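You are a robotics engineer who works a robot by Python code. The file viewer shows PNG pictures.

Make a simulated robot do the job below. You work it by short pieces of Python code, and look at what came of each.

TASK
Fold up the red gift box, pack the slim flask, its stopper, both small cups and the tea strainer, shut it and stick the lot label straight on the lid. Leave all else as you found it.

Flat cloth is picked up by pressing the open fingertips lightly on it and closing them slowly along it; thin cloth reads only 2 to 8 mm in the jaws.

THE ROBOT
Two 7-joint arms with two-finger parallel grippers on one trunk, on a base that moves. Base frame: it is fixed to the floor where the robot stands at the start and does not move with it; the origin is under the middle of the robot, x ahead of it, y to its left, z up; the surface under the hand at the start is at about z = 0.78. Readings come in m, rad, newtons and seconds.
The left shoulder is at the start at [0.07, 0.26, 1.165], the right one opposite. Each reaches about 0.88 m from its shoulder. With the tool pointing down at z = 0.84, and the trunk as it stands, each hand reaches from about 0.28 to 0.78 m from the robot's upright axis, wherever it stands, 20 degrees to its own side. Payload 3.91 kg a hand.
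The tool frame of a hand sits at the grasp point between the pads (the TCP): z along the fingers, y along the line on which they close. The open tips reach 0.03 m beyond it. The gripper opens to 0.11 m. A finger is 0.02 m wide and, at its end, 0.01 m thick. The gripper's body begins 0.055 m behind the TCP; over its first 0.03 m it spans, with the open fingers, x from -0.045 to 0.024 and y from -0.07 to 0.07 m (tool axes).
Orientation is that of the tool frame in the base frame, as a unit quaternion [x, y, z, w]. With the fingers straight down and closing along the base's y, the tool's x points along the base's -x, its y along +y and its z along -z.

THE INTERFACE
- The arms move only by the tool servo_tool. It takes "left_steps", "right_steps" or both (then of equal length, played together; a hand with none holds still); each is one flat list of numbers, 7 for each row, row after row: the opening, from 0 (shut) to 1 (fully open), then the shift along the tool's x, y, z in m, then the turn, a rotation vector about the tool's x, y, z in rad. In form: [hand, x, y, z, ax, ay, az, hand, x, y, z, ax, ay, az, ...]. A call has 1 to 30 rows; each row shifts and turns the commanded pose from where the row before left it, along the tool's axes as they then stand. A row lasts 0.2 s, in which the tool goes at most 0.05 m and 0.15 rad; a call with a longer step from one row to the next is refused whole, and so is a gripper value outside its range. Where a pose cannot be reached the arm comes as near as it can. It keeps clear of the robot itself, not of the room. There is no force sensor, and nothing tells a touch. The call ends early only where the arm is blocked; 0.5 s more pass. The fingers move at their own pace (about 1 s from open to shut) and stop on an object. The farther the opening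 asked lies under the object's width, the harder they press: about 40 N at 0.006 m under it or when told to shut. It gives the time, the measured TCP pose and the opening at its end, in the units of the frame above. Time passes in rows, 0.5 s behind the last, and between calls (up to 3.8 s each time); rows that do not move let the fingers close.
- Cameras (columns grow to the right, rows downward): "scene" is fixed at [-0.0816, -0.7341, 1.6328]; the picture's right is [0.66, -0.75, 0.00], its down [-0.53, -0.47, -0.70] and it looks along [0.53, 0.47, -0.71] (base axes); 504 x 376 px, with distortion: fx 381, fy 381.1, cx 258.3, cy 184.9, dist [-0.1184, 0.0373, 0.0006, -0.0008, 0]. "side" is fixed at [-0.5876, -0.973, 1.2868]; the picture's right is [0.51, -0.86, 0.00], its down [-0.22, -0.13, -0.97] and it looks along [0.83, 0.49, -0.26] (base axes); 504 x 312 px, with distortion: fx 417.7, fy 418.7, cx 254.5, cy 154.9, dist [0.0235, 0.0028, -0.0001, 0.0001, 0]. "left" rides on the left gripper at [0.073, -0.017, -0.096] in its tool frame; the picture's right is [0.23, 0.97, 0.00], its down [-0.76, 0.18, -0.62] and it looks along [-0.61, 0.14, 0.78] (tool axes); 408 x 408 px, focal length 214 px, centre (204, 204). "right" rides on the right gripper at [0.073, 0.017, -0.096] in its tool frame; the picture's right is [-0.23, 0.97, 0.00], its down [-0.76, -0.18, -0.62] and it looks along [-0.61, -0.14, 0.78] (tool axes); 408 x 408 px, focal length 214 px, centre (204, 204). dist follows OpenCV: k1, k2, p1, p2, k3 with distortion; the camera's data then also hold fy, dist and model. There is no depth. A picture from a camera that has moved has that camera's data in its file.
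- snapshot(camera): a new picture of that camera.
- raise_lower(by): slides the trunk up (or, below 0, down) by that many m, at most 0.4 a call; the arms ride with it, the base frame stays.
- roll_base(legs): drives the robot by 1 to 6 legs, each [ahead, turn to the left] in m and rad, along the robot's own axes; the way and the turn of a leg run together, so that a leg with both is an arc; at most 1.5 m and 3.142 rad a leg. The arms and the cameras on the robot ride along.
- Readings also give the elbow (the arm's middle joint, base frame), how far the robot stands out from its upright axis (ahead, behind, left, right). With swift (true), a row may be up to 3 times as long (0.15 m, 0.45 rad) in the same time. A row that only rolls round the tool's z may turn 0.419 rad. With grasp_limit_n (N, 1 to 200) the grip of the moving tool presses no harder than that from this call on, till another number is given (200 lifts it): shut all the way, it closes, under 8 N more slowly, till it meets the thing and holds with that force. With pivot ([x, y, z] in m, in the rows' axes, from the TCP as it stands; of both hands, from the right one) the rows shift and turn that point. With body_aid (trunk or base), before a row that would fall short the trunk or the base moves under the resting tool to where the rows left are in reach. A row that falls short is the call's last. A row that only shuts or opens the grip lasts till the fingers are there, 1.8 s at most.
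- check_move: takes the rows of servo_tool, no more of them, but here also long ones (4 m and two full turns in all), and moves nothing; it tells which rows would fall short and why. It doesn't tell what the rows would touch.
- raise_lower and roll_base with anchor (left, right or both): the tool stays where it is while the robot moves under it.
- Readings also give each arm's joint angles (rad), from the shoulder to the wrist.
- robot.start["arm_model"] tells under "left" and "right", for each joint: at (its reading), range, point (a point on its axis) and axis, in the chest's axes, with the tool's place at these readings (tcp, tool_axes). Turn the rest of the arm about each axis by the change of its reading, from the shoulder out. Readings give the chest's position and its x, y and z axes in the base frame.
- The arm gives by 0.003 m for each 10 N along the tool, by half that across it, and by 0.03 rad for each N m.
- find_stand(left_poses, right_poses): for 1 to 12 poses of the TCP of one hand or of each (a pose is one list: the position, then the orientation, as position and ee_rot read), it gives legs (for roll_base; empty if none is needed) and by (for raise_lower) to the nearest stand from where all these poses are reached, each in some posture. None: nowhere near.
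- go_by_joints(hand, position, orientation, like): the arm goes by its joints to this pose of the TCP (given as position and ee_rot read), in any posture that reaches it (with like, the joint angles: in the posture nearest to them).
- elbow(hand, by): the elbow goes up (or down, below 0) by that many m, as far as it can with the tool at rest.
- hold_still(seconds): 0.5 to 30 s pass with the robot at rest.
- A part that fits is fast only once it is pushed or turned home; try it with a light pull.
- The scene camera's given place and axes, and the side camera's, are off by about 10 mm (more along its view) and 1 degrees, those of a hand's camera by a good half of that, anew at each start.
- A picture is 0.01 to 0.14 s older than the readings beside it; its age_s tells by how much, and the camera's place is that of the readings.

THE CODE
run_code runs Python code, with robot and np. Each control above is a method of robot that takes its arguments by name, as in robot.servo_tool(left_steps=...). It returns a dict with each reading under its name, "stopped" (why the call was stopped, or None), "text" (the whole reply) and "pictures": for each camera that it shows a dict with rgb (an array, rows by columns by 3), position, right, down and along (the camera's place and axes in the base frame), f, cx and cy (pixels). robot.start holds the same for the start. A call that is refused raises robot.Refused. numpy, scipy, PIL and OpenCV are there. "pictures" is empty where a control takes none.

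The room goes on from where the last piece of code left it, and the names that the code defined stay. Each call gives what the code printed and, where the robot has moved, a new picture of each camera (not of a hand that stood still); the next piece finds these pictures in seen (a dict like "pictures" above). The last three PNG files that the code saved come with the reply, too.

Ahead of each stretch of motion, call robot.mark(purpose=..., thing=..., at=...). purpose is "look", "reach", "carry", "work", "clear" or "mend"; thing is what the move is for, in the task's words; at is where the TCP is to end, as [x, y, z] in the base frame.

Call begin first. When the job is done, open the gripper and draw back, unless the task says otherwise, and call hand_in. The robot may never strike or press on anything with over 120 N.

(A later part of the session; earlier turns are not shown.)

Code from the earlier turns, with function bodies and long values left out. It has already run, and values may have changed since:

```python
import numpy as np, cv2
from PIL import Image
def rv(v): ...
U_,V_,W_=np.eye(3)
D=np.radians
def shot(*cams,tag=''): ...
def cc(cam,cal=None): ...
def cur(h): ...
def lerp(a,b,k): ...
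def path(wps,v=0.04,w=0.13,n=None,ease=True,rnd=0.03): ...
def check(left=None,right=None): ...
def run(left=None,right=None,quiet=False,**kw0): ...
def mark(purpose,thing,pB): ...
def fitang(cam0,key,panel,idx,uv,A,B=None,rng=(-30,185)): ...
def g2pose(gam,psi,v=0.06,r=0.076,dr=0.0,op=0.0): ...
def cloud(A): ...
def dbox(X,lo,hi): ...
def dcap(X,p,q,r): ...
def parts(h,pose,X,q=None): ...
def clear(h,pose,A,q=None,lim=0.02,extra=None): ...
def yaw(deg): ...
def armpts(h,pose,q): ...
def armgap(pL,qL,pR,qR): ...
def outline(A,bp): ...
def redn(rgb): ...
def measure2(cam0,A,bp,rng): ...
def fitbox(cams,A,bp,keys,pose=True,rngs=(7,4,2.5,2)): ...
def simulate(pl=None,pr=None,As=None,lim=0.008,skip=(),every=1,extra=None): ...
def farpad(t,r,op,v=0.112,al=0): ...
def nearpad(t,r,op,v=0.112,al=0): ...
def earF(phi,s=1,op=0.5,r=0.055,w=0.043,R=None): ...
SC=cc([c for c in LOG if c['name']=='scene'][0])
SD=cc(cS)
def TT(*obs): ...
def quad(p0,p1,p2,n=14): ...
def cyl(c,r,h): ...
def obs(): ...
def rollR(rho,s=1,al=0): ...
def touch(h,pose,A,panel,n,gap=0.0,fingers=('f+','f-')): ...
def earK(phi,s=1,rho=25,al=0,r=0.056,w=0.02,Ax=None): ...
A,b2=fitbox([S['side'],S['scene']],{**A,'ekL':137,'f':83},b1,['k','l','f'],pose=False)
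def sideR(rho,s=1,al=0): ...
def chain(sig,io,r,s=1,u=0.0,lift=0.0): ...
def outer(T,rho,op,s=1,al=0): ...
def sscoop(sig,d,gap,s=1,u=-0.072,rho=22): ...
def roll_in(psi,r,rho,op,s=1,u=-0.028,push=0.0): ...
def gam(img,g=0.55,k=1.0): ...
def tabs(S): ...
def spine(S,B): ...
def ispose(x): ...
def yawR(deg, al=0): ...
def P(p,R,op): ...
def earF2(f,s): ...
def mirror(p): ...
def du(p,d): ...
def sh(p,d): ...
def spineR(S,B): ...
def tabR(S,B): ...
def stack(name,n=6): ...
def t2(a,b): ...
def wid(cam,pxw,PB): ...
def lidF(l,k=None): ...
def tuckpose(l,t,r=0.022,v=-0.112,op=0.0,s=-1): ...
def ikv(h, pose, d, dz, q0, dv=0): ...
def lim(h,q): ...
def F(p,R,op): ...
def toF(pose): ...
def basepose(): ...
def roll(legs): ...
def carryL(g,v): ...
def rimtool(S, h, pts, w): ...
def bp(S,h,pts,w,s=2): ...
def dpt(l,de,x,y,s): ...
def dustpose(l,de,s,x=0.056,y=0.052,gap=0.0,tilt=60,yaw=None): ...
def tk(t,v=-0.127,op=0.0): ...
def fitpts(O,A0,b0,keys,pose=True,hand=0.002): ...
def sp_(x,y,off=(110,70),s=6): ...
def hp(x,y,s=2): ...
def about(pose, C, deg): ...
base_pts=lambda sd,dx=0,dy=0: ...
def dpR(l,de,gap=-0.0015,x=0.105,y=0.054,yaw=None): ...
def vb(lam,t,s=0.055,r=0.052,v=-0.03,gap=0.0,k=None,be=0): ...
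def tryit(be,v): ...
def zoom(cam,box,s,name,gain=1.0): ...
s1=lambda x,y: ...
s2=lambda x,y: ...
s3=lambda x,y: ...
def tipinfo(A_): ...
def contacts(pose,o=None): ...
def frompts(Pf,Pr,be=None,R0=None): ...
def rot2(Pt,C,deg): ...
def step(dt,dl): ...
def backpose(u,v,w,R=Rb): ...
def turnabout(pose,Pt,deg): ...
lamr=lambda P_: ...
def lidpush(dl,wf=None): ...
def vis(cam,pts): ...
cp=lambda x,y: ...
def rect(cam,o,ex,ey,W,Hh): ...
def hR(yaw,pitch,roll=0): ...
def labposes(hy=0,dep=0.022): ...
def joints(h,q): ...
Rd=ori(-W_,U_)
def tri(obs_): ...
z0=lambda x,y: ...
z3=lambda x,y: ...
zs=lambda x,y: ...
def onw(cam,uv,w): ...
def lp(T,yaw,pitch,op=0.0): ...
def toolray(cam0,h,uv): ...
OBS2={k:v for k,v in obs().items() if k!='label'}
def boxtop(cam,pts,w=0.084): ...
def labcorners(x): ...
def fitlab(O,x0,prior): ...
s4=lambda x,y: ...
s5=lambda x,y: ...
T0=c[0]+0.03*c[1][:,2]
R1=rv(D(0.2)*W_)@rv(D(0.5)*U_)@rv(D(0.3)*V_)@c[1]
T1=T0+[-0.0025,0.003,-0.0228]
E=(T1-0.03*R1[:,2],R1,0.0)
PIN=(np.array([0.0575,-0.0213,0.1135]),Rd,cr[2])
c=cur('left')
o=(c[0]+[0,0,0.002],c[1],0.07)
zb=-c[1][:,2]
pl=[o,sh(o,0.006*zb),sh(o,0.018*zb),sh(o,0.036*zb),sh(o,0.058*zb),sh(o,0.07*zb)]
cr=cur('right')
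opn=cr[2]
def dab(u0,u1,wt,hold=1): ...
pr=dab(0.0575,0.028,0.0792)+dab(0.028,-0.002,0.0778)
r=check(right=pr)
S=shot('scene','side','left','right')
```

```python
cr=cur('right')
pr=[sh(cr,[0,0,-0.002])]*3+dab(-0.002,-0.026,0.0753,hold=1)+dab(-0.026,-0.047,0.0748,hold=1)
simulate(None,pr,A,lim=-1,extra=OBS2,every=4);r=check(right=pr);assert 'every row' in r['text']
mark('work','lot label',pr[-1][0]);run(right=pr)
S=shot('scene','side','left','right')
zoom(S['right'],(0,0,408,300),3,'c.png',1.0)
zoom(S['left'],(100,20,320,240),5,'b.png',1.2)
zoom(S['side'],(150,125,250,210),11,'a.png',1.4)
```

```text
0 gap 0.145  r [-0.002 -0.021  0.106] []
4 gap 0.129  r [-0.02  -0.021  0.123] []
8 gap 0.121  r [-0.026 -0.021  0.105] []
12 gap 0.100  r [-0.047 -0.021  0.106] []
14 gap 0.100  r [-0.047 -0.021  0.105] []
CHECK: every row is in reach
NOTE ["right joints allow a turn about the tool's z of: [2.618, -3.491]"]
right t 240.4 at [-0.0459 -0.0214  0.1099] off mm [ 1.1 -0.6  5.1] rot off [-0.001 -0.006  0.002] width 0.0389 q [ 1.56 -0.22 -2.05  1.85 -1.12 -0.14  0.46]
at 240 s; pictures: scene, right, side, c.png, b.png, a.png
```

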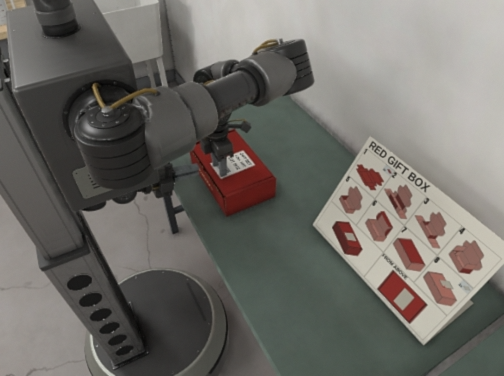

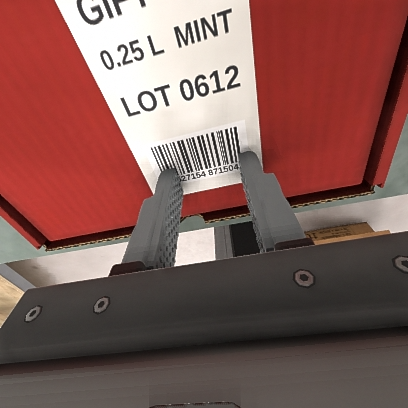

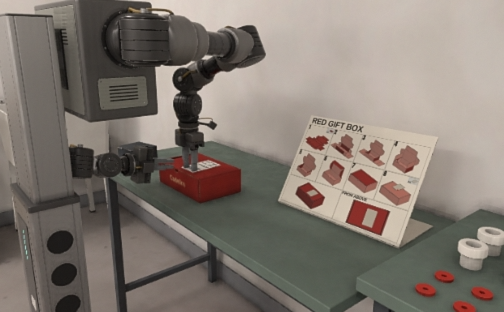

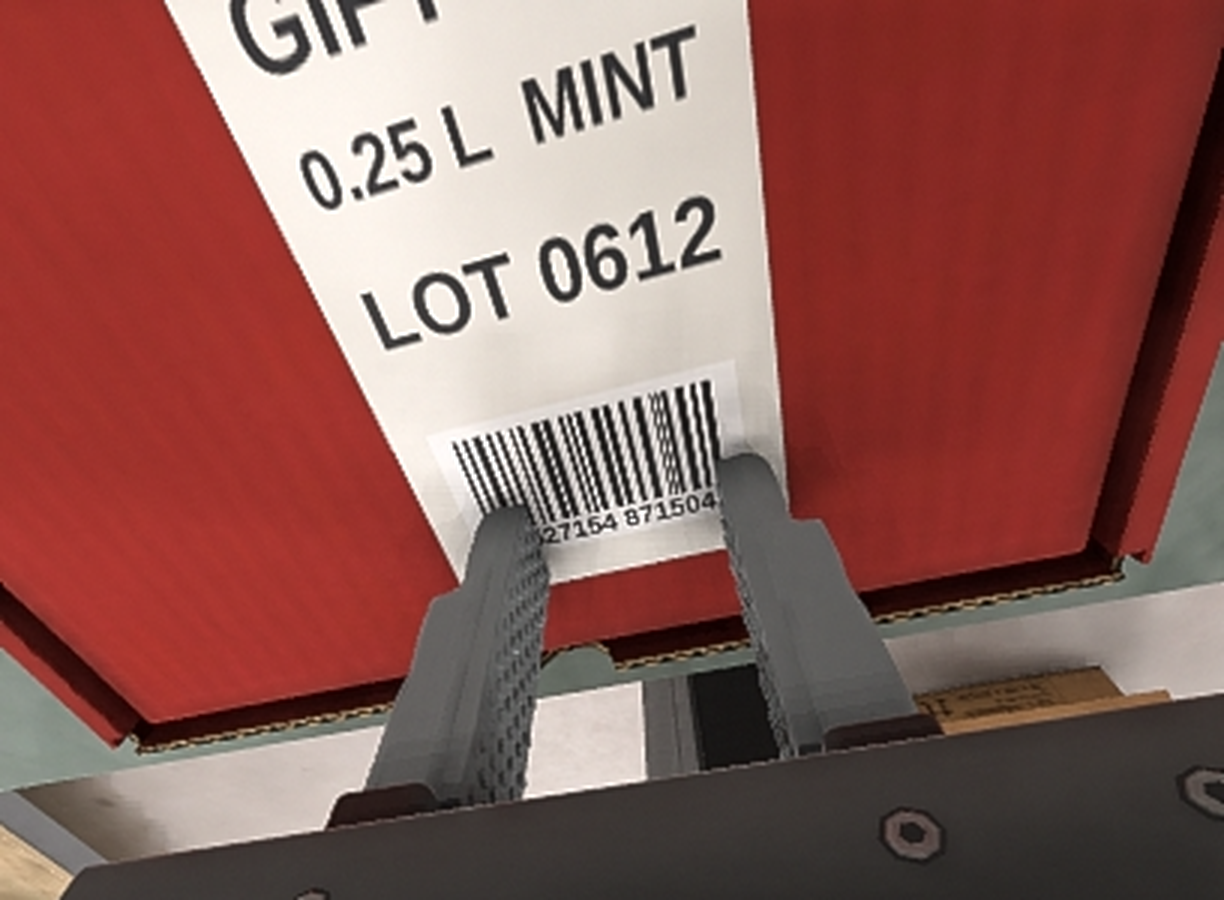

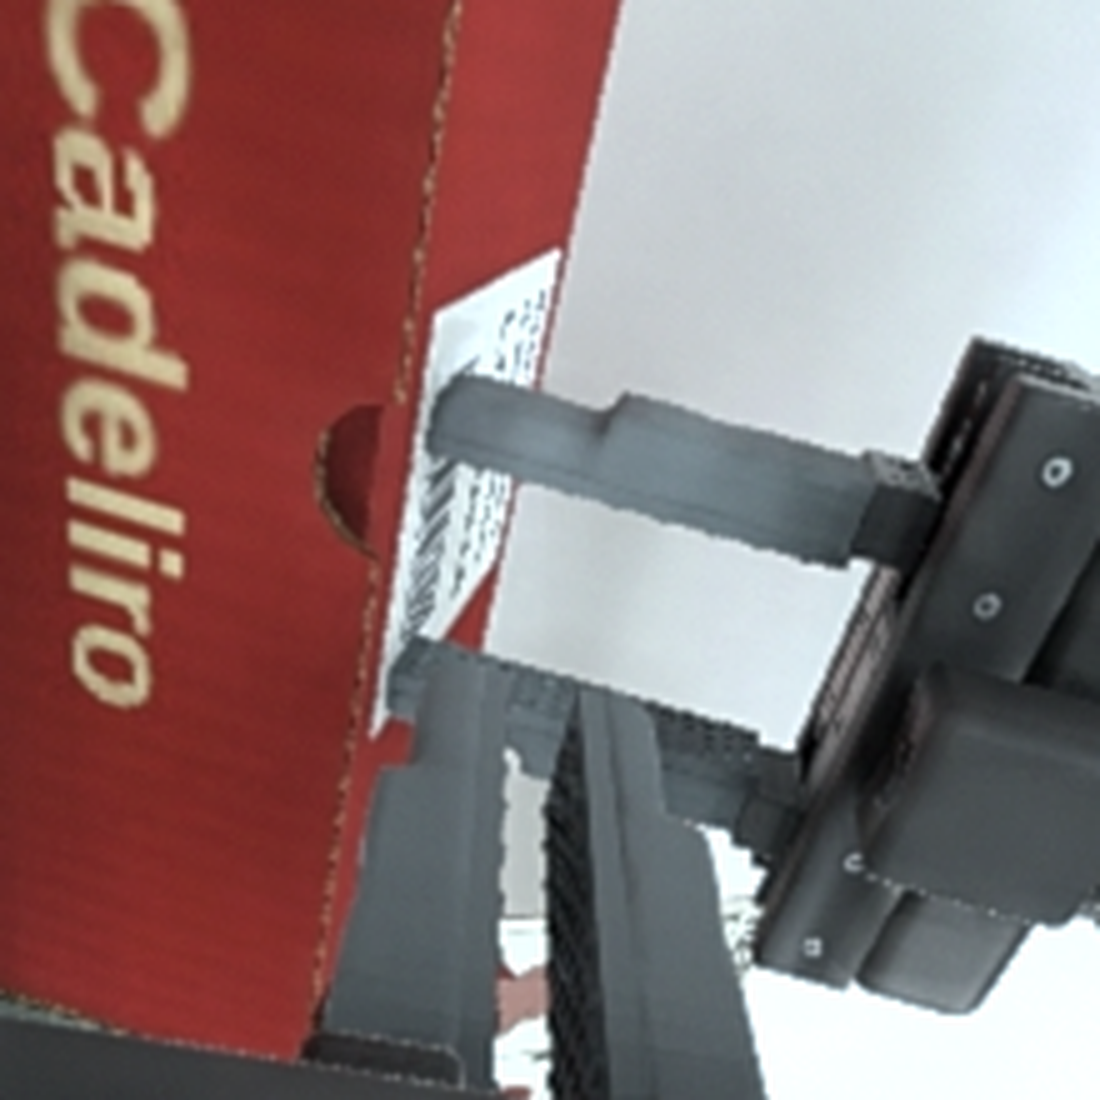

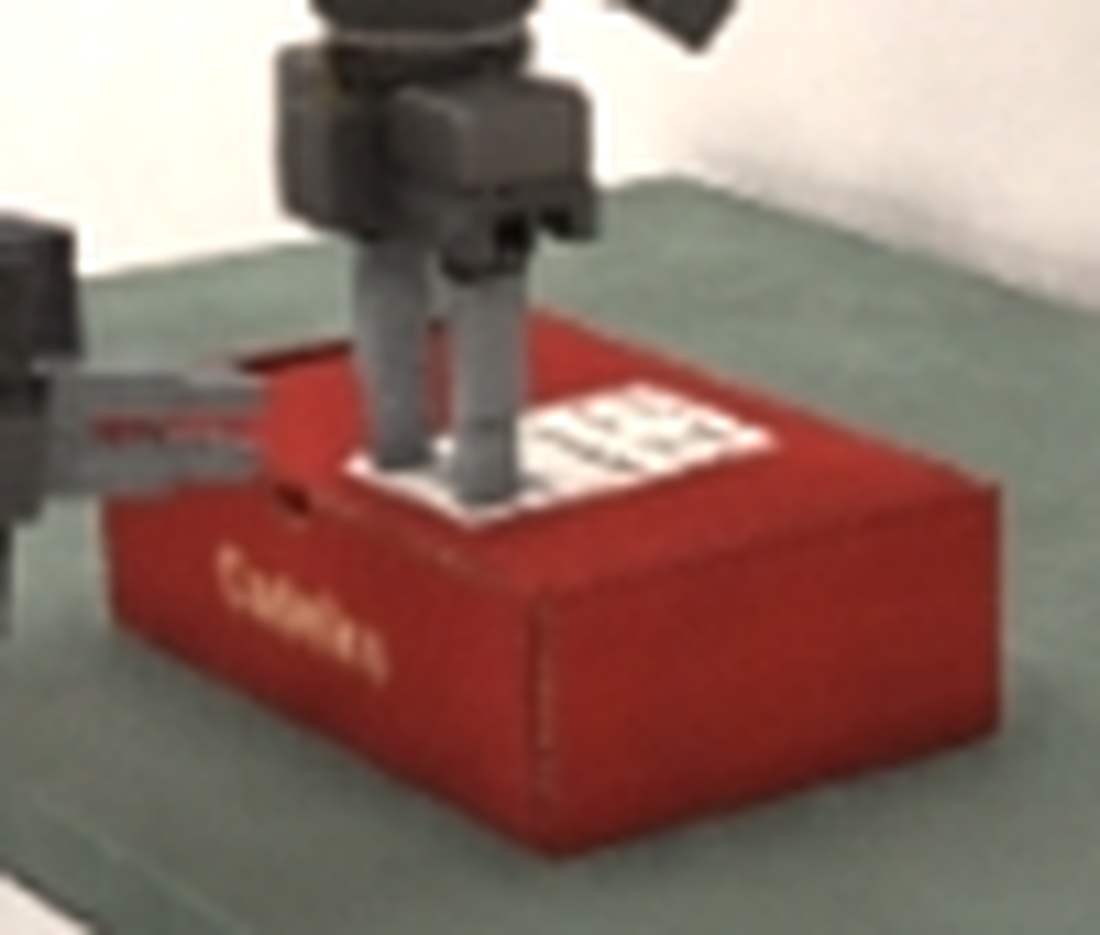

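```python
cr=cur('right');cl=cur('left')
ER=(np.array([0.0,-0.035,0.25]),Rd,1.0)
pr=path([cr,sh(cr,[0,0,0.03]),ER],v=0.03,rnd=0.012)
EL=(np.array([-0.155,0.17,0.16]),rv(D(-8)*W_)@cl[1],1.0)
pl=path([cl,EL],v=0.035,n=len(pr))
simulate(pl,pr,A,lim=0.02,extra=OBS2);r=check(left=pl,right=pr);assert 'every row' in r['text']
mark('clear','red gift box',ER[0]);run(left=pl,right=pr)
S=shot('scene','side','left','right')
zoom(S['right'],(0,0,408,300),3,'c.png',1.0)
zoom(S['scene'],(170,110,290,225),8,'b.png',1.3)
zoom(S['side'],(150,125,250,210),11,'a.png',1.4)
```

```text
0 gap 0.103  l [-0.142 -0.002  0.121] [] r [-0.047 -0.021  0.118] [(7, 'f+', 'l'), (7, 'f-', 'l')]
1 gap 0.111  l [-0.145  0.029  0.128] [] r [-0.044 -0.022  0.143] []
2 gap 0.131  l [-0.147  0.061  0.135] [] r [-0.034 -0.025  0.167] []
3 gap 0.158  l [-0.149  0.092  0.142] [] r [-0.024 -0.028  0.191] []
4 gap 0.188  l [-0.152  0.123  0.149] [] r [-0.015 -0.031  0.214] []
5 gap 0.221  l [-0.154  0.154  0.156] [] r [-0.005 -0.034  0.238] []
6 gap 0.238  l [-0.155  0.17   0.16 ] [] r [ 0.    -0.035  0.25 ] []
CHECK: left hand would fall short: row 2, 3, 4, 5, 6, 7 (row 2: the arm would meet the robot's body; short by 0.005 m and 0.0 rad; another posture of the arm reaches the last pose; with body_aid the robot looks for a place from which the rows are in reach)
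Traceback (most recent call last):
  File "code172", line 6, in <module>
    simulate(pl,pr,A,lim=0.02,extra=OBS2);r=check(left=pl,right=pr);assert 'every row' in r['text']
                                                                           ^^^^^^^^^^^^^^^^^^^^^^^^
AssertionError
at 240 s; pictures: scene, side
```

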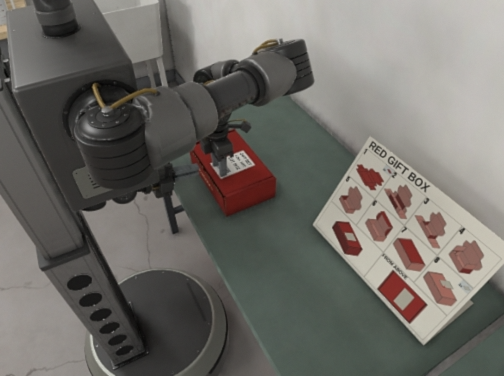

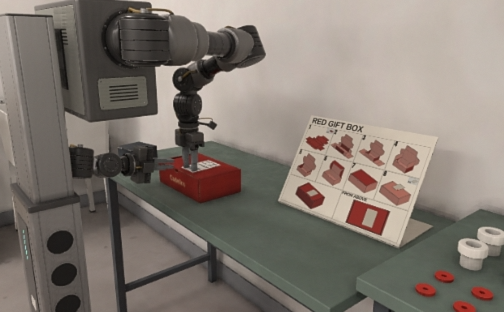

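```python
for tgt,yw in(([-0.138,0.21,0.113],-20),([-0.13,0.22,0.11],-25),([-0.14,0.2,0.105],-15)):
    EL=(np.array(tgt),rv(D(yw)*W_)@cl[1],1.0)
    pl=path([cl,EL],v=0.035,n=7)
    r=check(left=pl,right=pr)
    if 'every row' in r['text']: break
simulate(pl,pr,A,lim=0.03,extra=OBS2);print(tgt,yw)
```

```text
CHECK: every row is in reach
0 gap 0.103  l [-0.141  0.001  0.117] [] r [-0.047 -0.021  0.118] [(7, 'f+', 'l'), (7, 'f-', 'l'), (24, 'f+', 't'), (24, 'f-', 't')]
1 gap 0.111  l [-0.14   0.039  0.116] [(29, 'f-', 'f')] r [-0.044 -0.022  0.143] []
2 gap 0.137  l [-0.14   0.077  0.116] [(28, 'f-', 'f')] r [-0.034 -0.025  0.167] []
3 gap 0.172  l [-0.139  0.115  0.115] [(29, 'f-', 'f'), (30, 'f-', 'efL')] r [-0.024 -0.028  0.191] []
4 gap 0.212  l [-0.139  0.153  0.114] [] r [-0.015 -0.031  0.214] []
5 gap 0.255  l [-0.138  0.191  0.113] [] r [-0.005 -0.034  0.238] []
6 gap 0.277  l [-0.138  0.21   0.113] [] r [ 0.    -0.035  0.25 ] []
[-0.138, 0.21, 0.113] -20
at 240 s; pictures: scene, side
```

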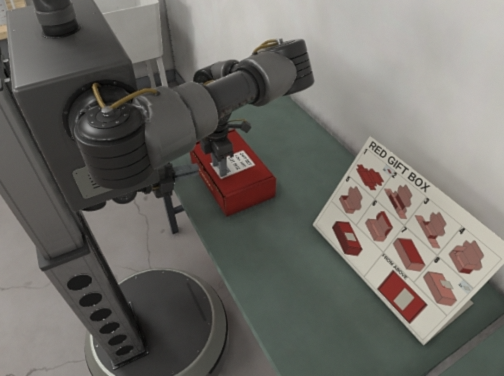

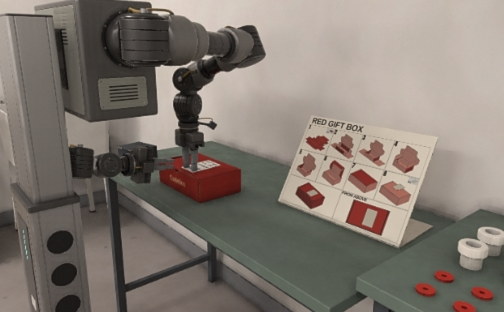

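```python
mark('clear','red gift box',ER[0]);run(left=pl,right=pr)
S=shot('scene','side','left','right')
zoom(S['right'],(0,0,408,300),3,'c.png',1.0)
zoom(S['scene'],(170,110,290,225),8,'b.png',1.3)
zoom(S['side'],(150,125,250,210),11,'a.png',1.4)
```

```text
NOTE ["left joints allow a turn about the tool's z of: [1.571, -4.189]", "right joints allow a turn about the tool's z of: [2.618, -3.491]"]
left t 242.9 at [-0.1367  0.2078  0.1125] off mm [ 1.3 -2.2 -0.5] rot off [-0.005  0.001  0.006] width 0.1098 q [-0.42  0.96 -1.25  2.22  1.08  0.14 -1.32]
right t 242.9 at [ 0.0014 -0.0354  0.2496] off mm [ 1.4 -0.4 -0.4] rot off [ 0.    -0.002  0.   ] width 0.1101 q [ 1.84 -0.09 -1.83  1.92 -1.22  0.15  0.42]
at 243 s; pictures: scene, right, left, side, c.png, b.png, a.png
```

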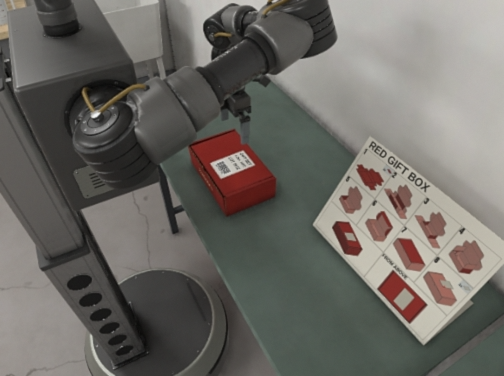

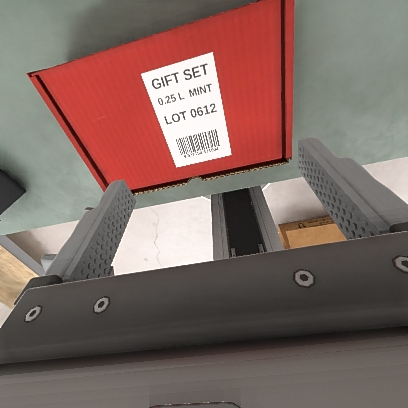

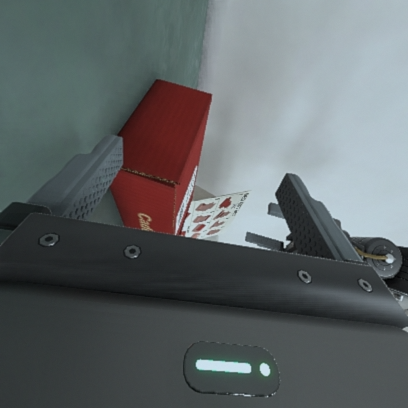

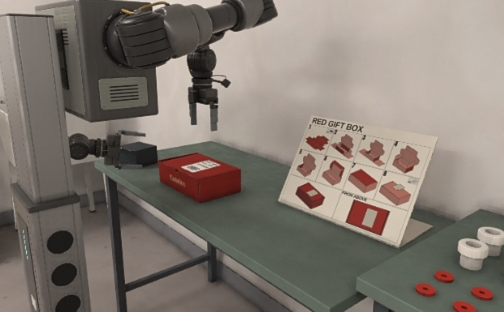

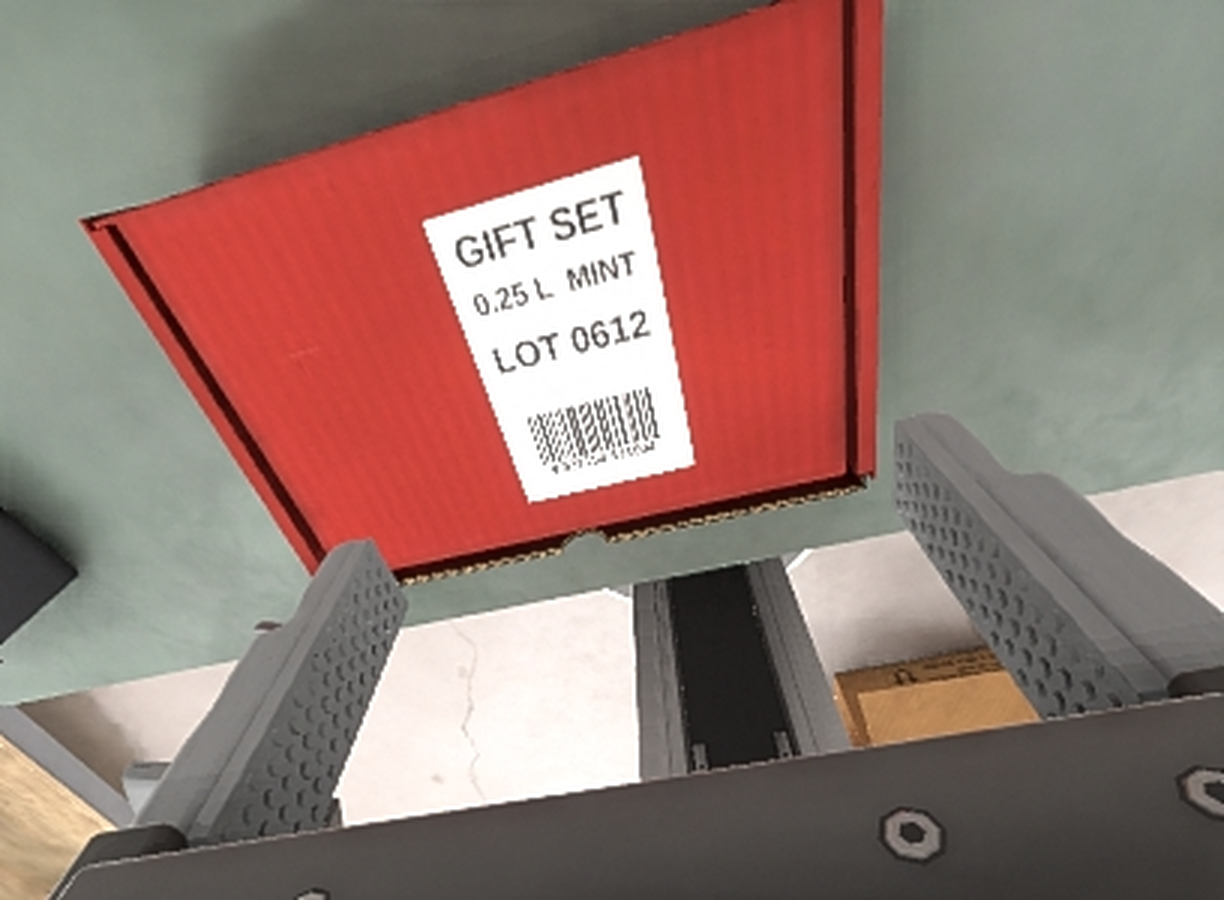

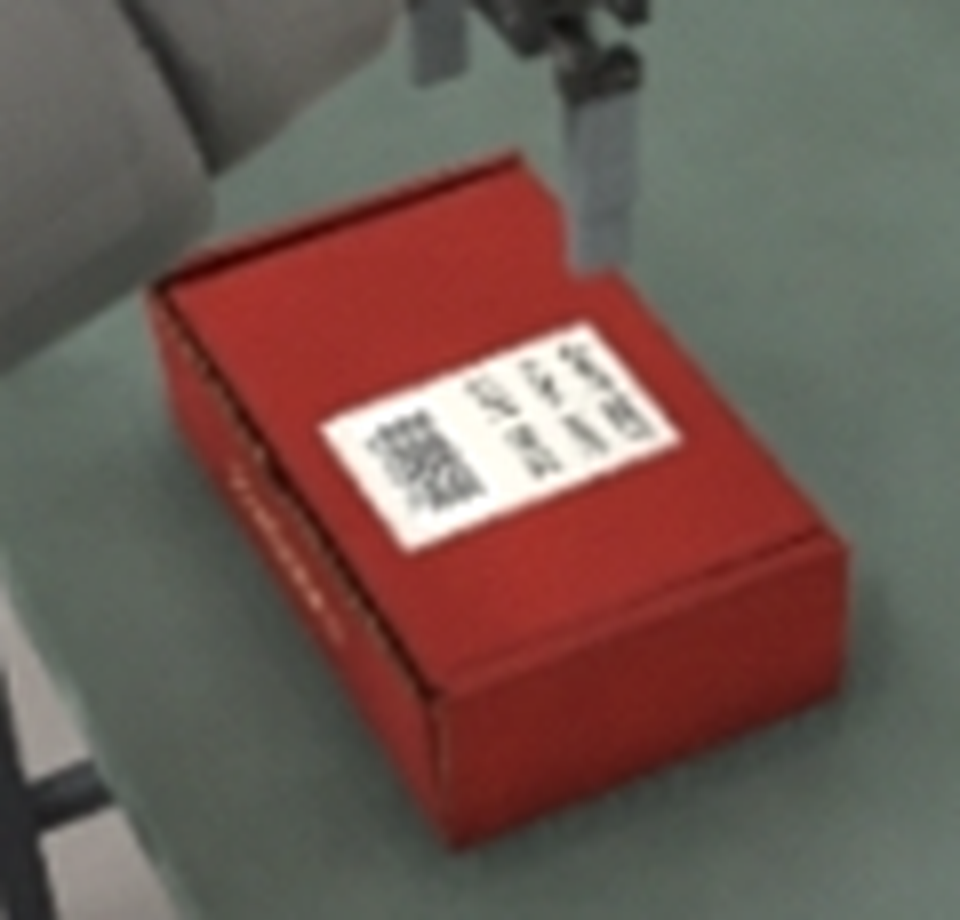

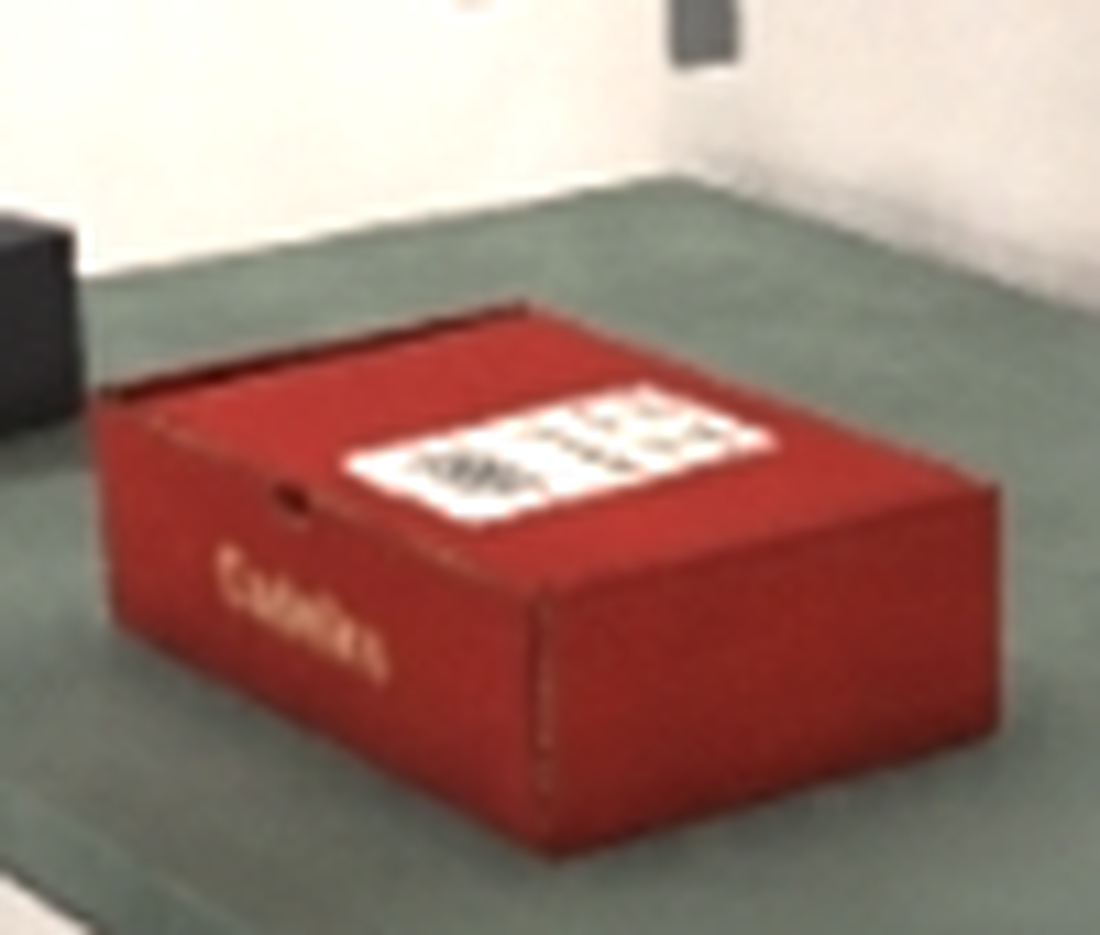

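```python
rt=cc(S['right'])
Lc=np.array([onw(rt,z3(*p),w) for p,w in(((422,220),0.083),((639,155),0.083),((694,464),0.0805),((529,503),0.0805))])
Ld=np.array([onw(rt,z3(*p),w) for p,w in(((118,226),0.083),((844,40),0.083),((845,473),0.080),((326,553),0.080),((410,568),0.080),((700,25),0.0835),((220,185),0.0835))])
ang=lambda a,b:np.degrees(np.arctan2(*(a-b)[[1,0]]))
print('label long edges',ang(Lc[0],Lc[3]),ang(Lc[1],Lc[2]),'short',ang(Lc[0],Lc[1])-90,ang(Lc[3],Lc[2])-90,'centre',Lc.mean(0))
print('lid sides',ang(Ld[0],Ld[3]),ang(Ld[1],Ld[2]),'front',ang(Ld[4],Ld[2])-90,'back',ang(Ld[6],Ld[5])-90,'mid v',0.5*(Ld[0,1]+Ld[1,1]))
Image.fromarray(np.vstack([np.hstack([SC['rgb'],S['scene']['rgb']]),np.hstack([SD['rgb'],S['side']['rgb']])])).resize((1512,1032),Image.LANCZOS).save('a.png')
d=np.abs(SD['rgb'].astype(int)-S['side']['rgb']).max(2);d2=np.abs(SC['rgb'].astype(int)-S['scene']['rgb']).max(2)
Image.fromarray(np.clip(np.vstack([d2,d])*3,0,255).astype(np.uint8)).resize((756,1032)).save('b.png')
```

```text
label long edges 0.3513885892669911 0.1377886063779389 short 0.1629995244321094 0.846469292234886 centre [-0.00241013 -0.0211691   0.08175   ]
lid sides -0.058418250943276406 -0.44508323756712964 front 0.34835516794825594 back 0.5071277001061247 mid v -0.002490667512339159
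at 243 s; pictures: a.png, b.png
```

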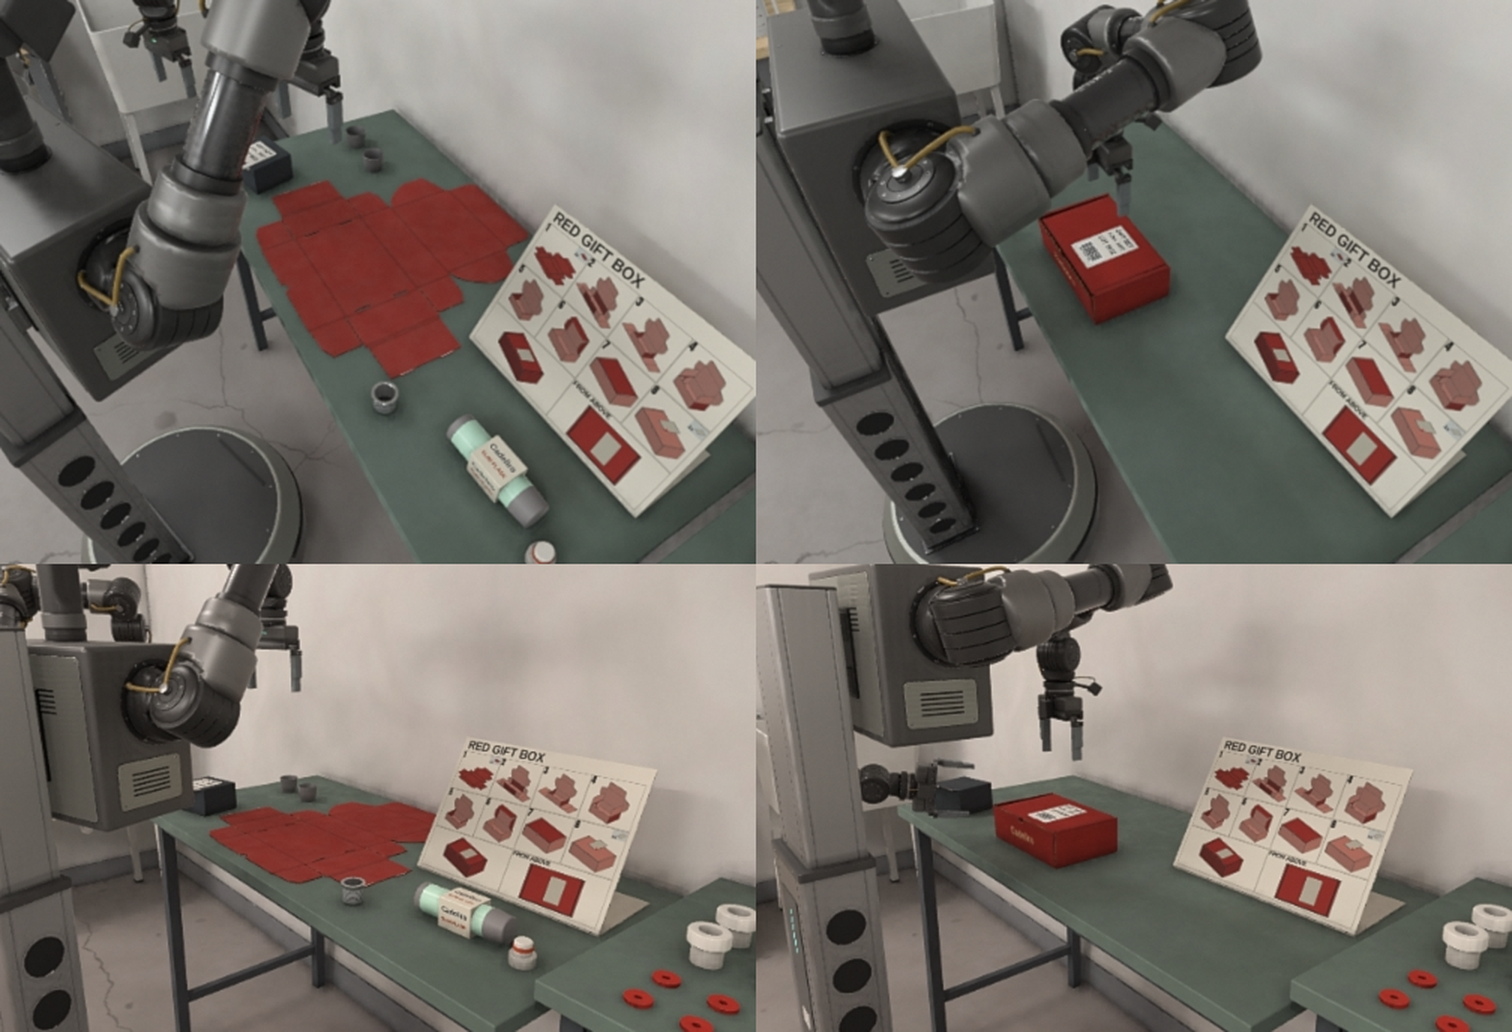

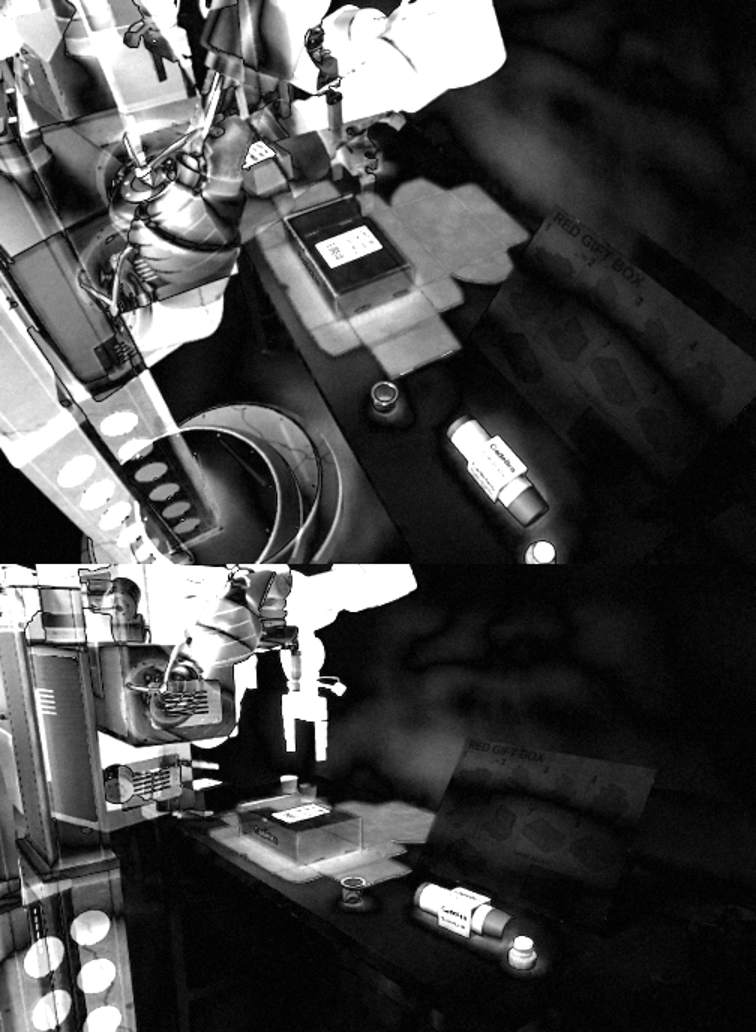

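Request:
hand_in()

```text
Handed in.
```

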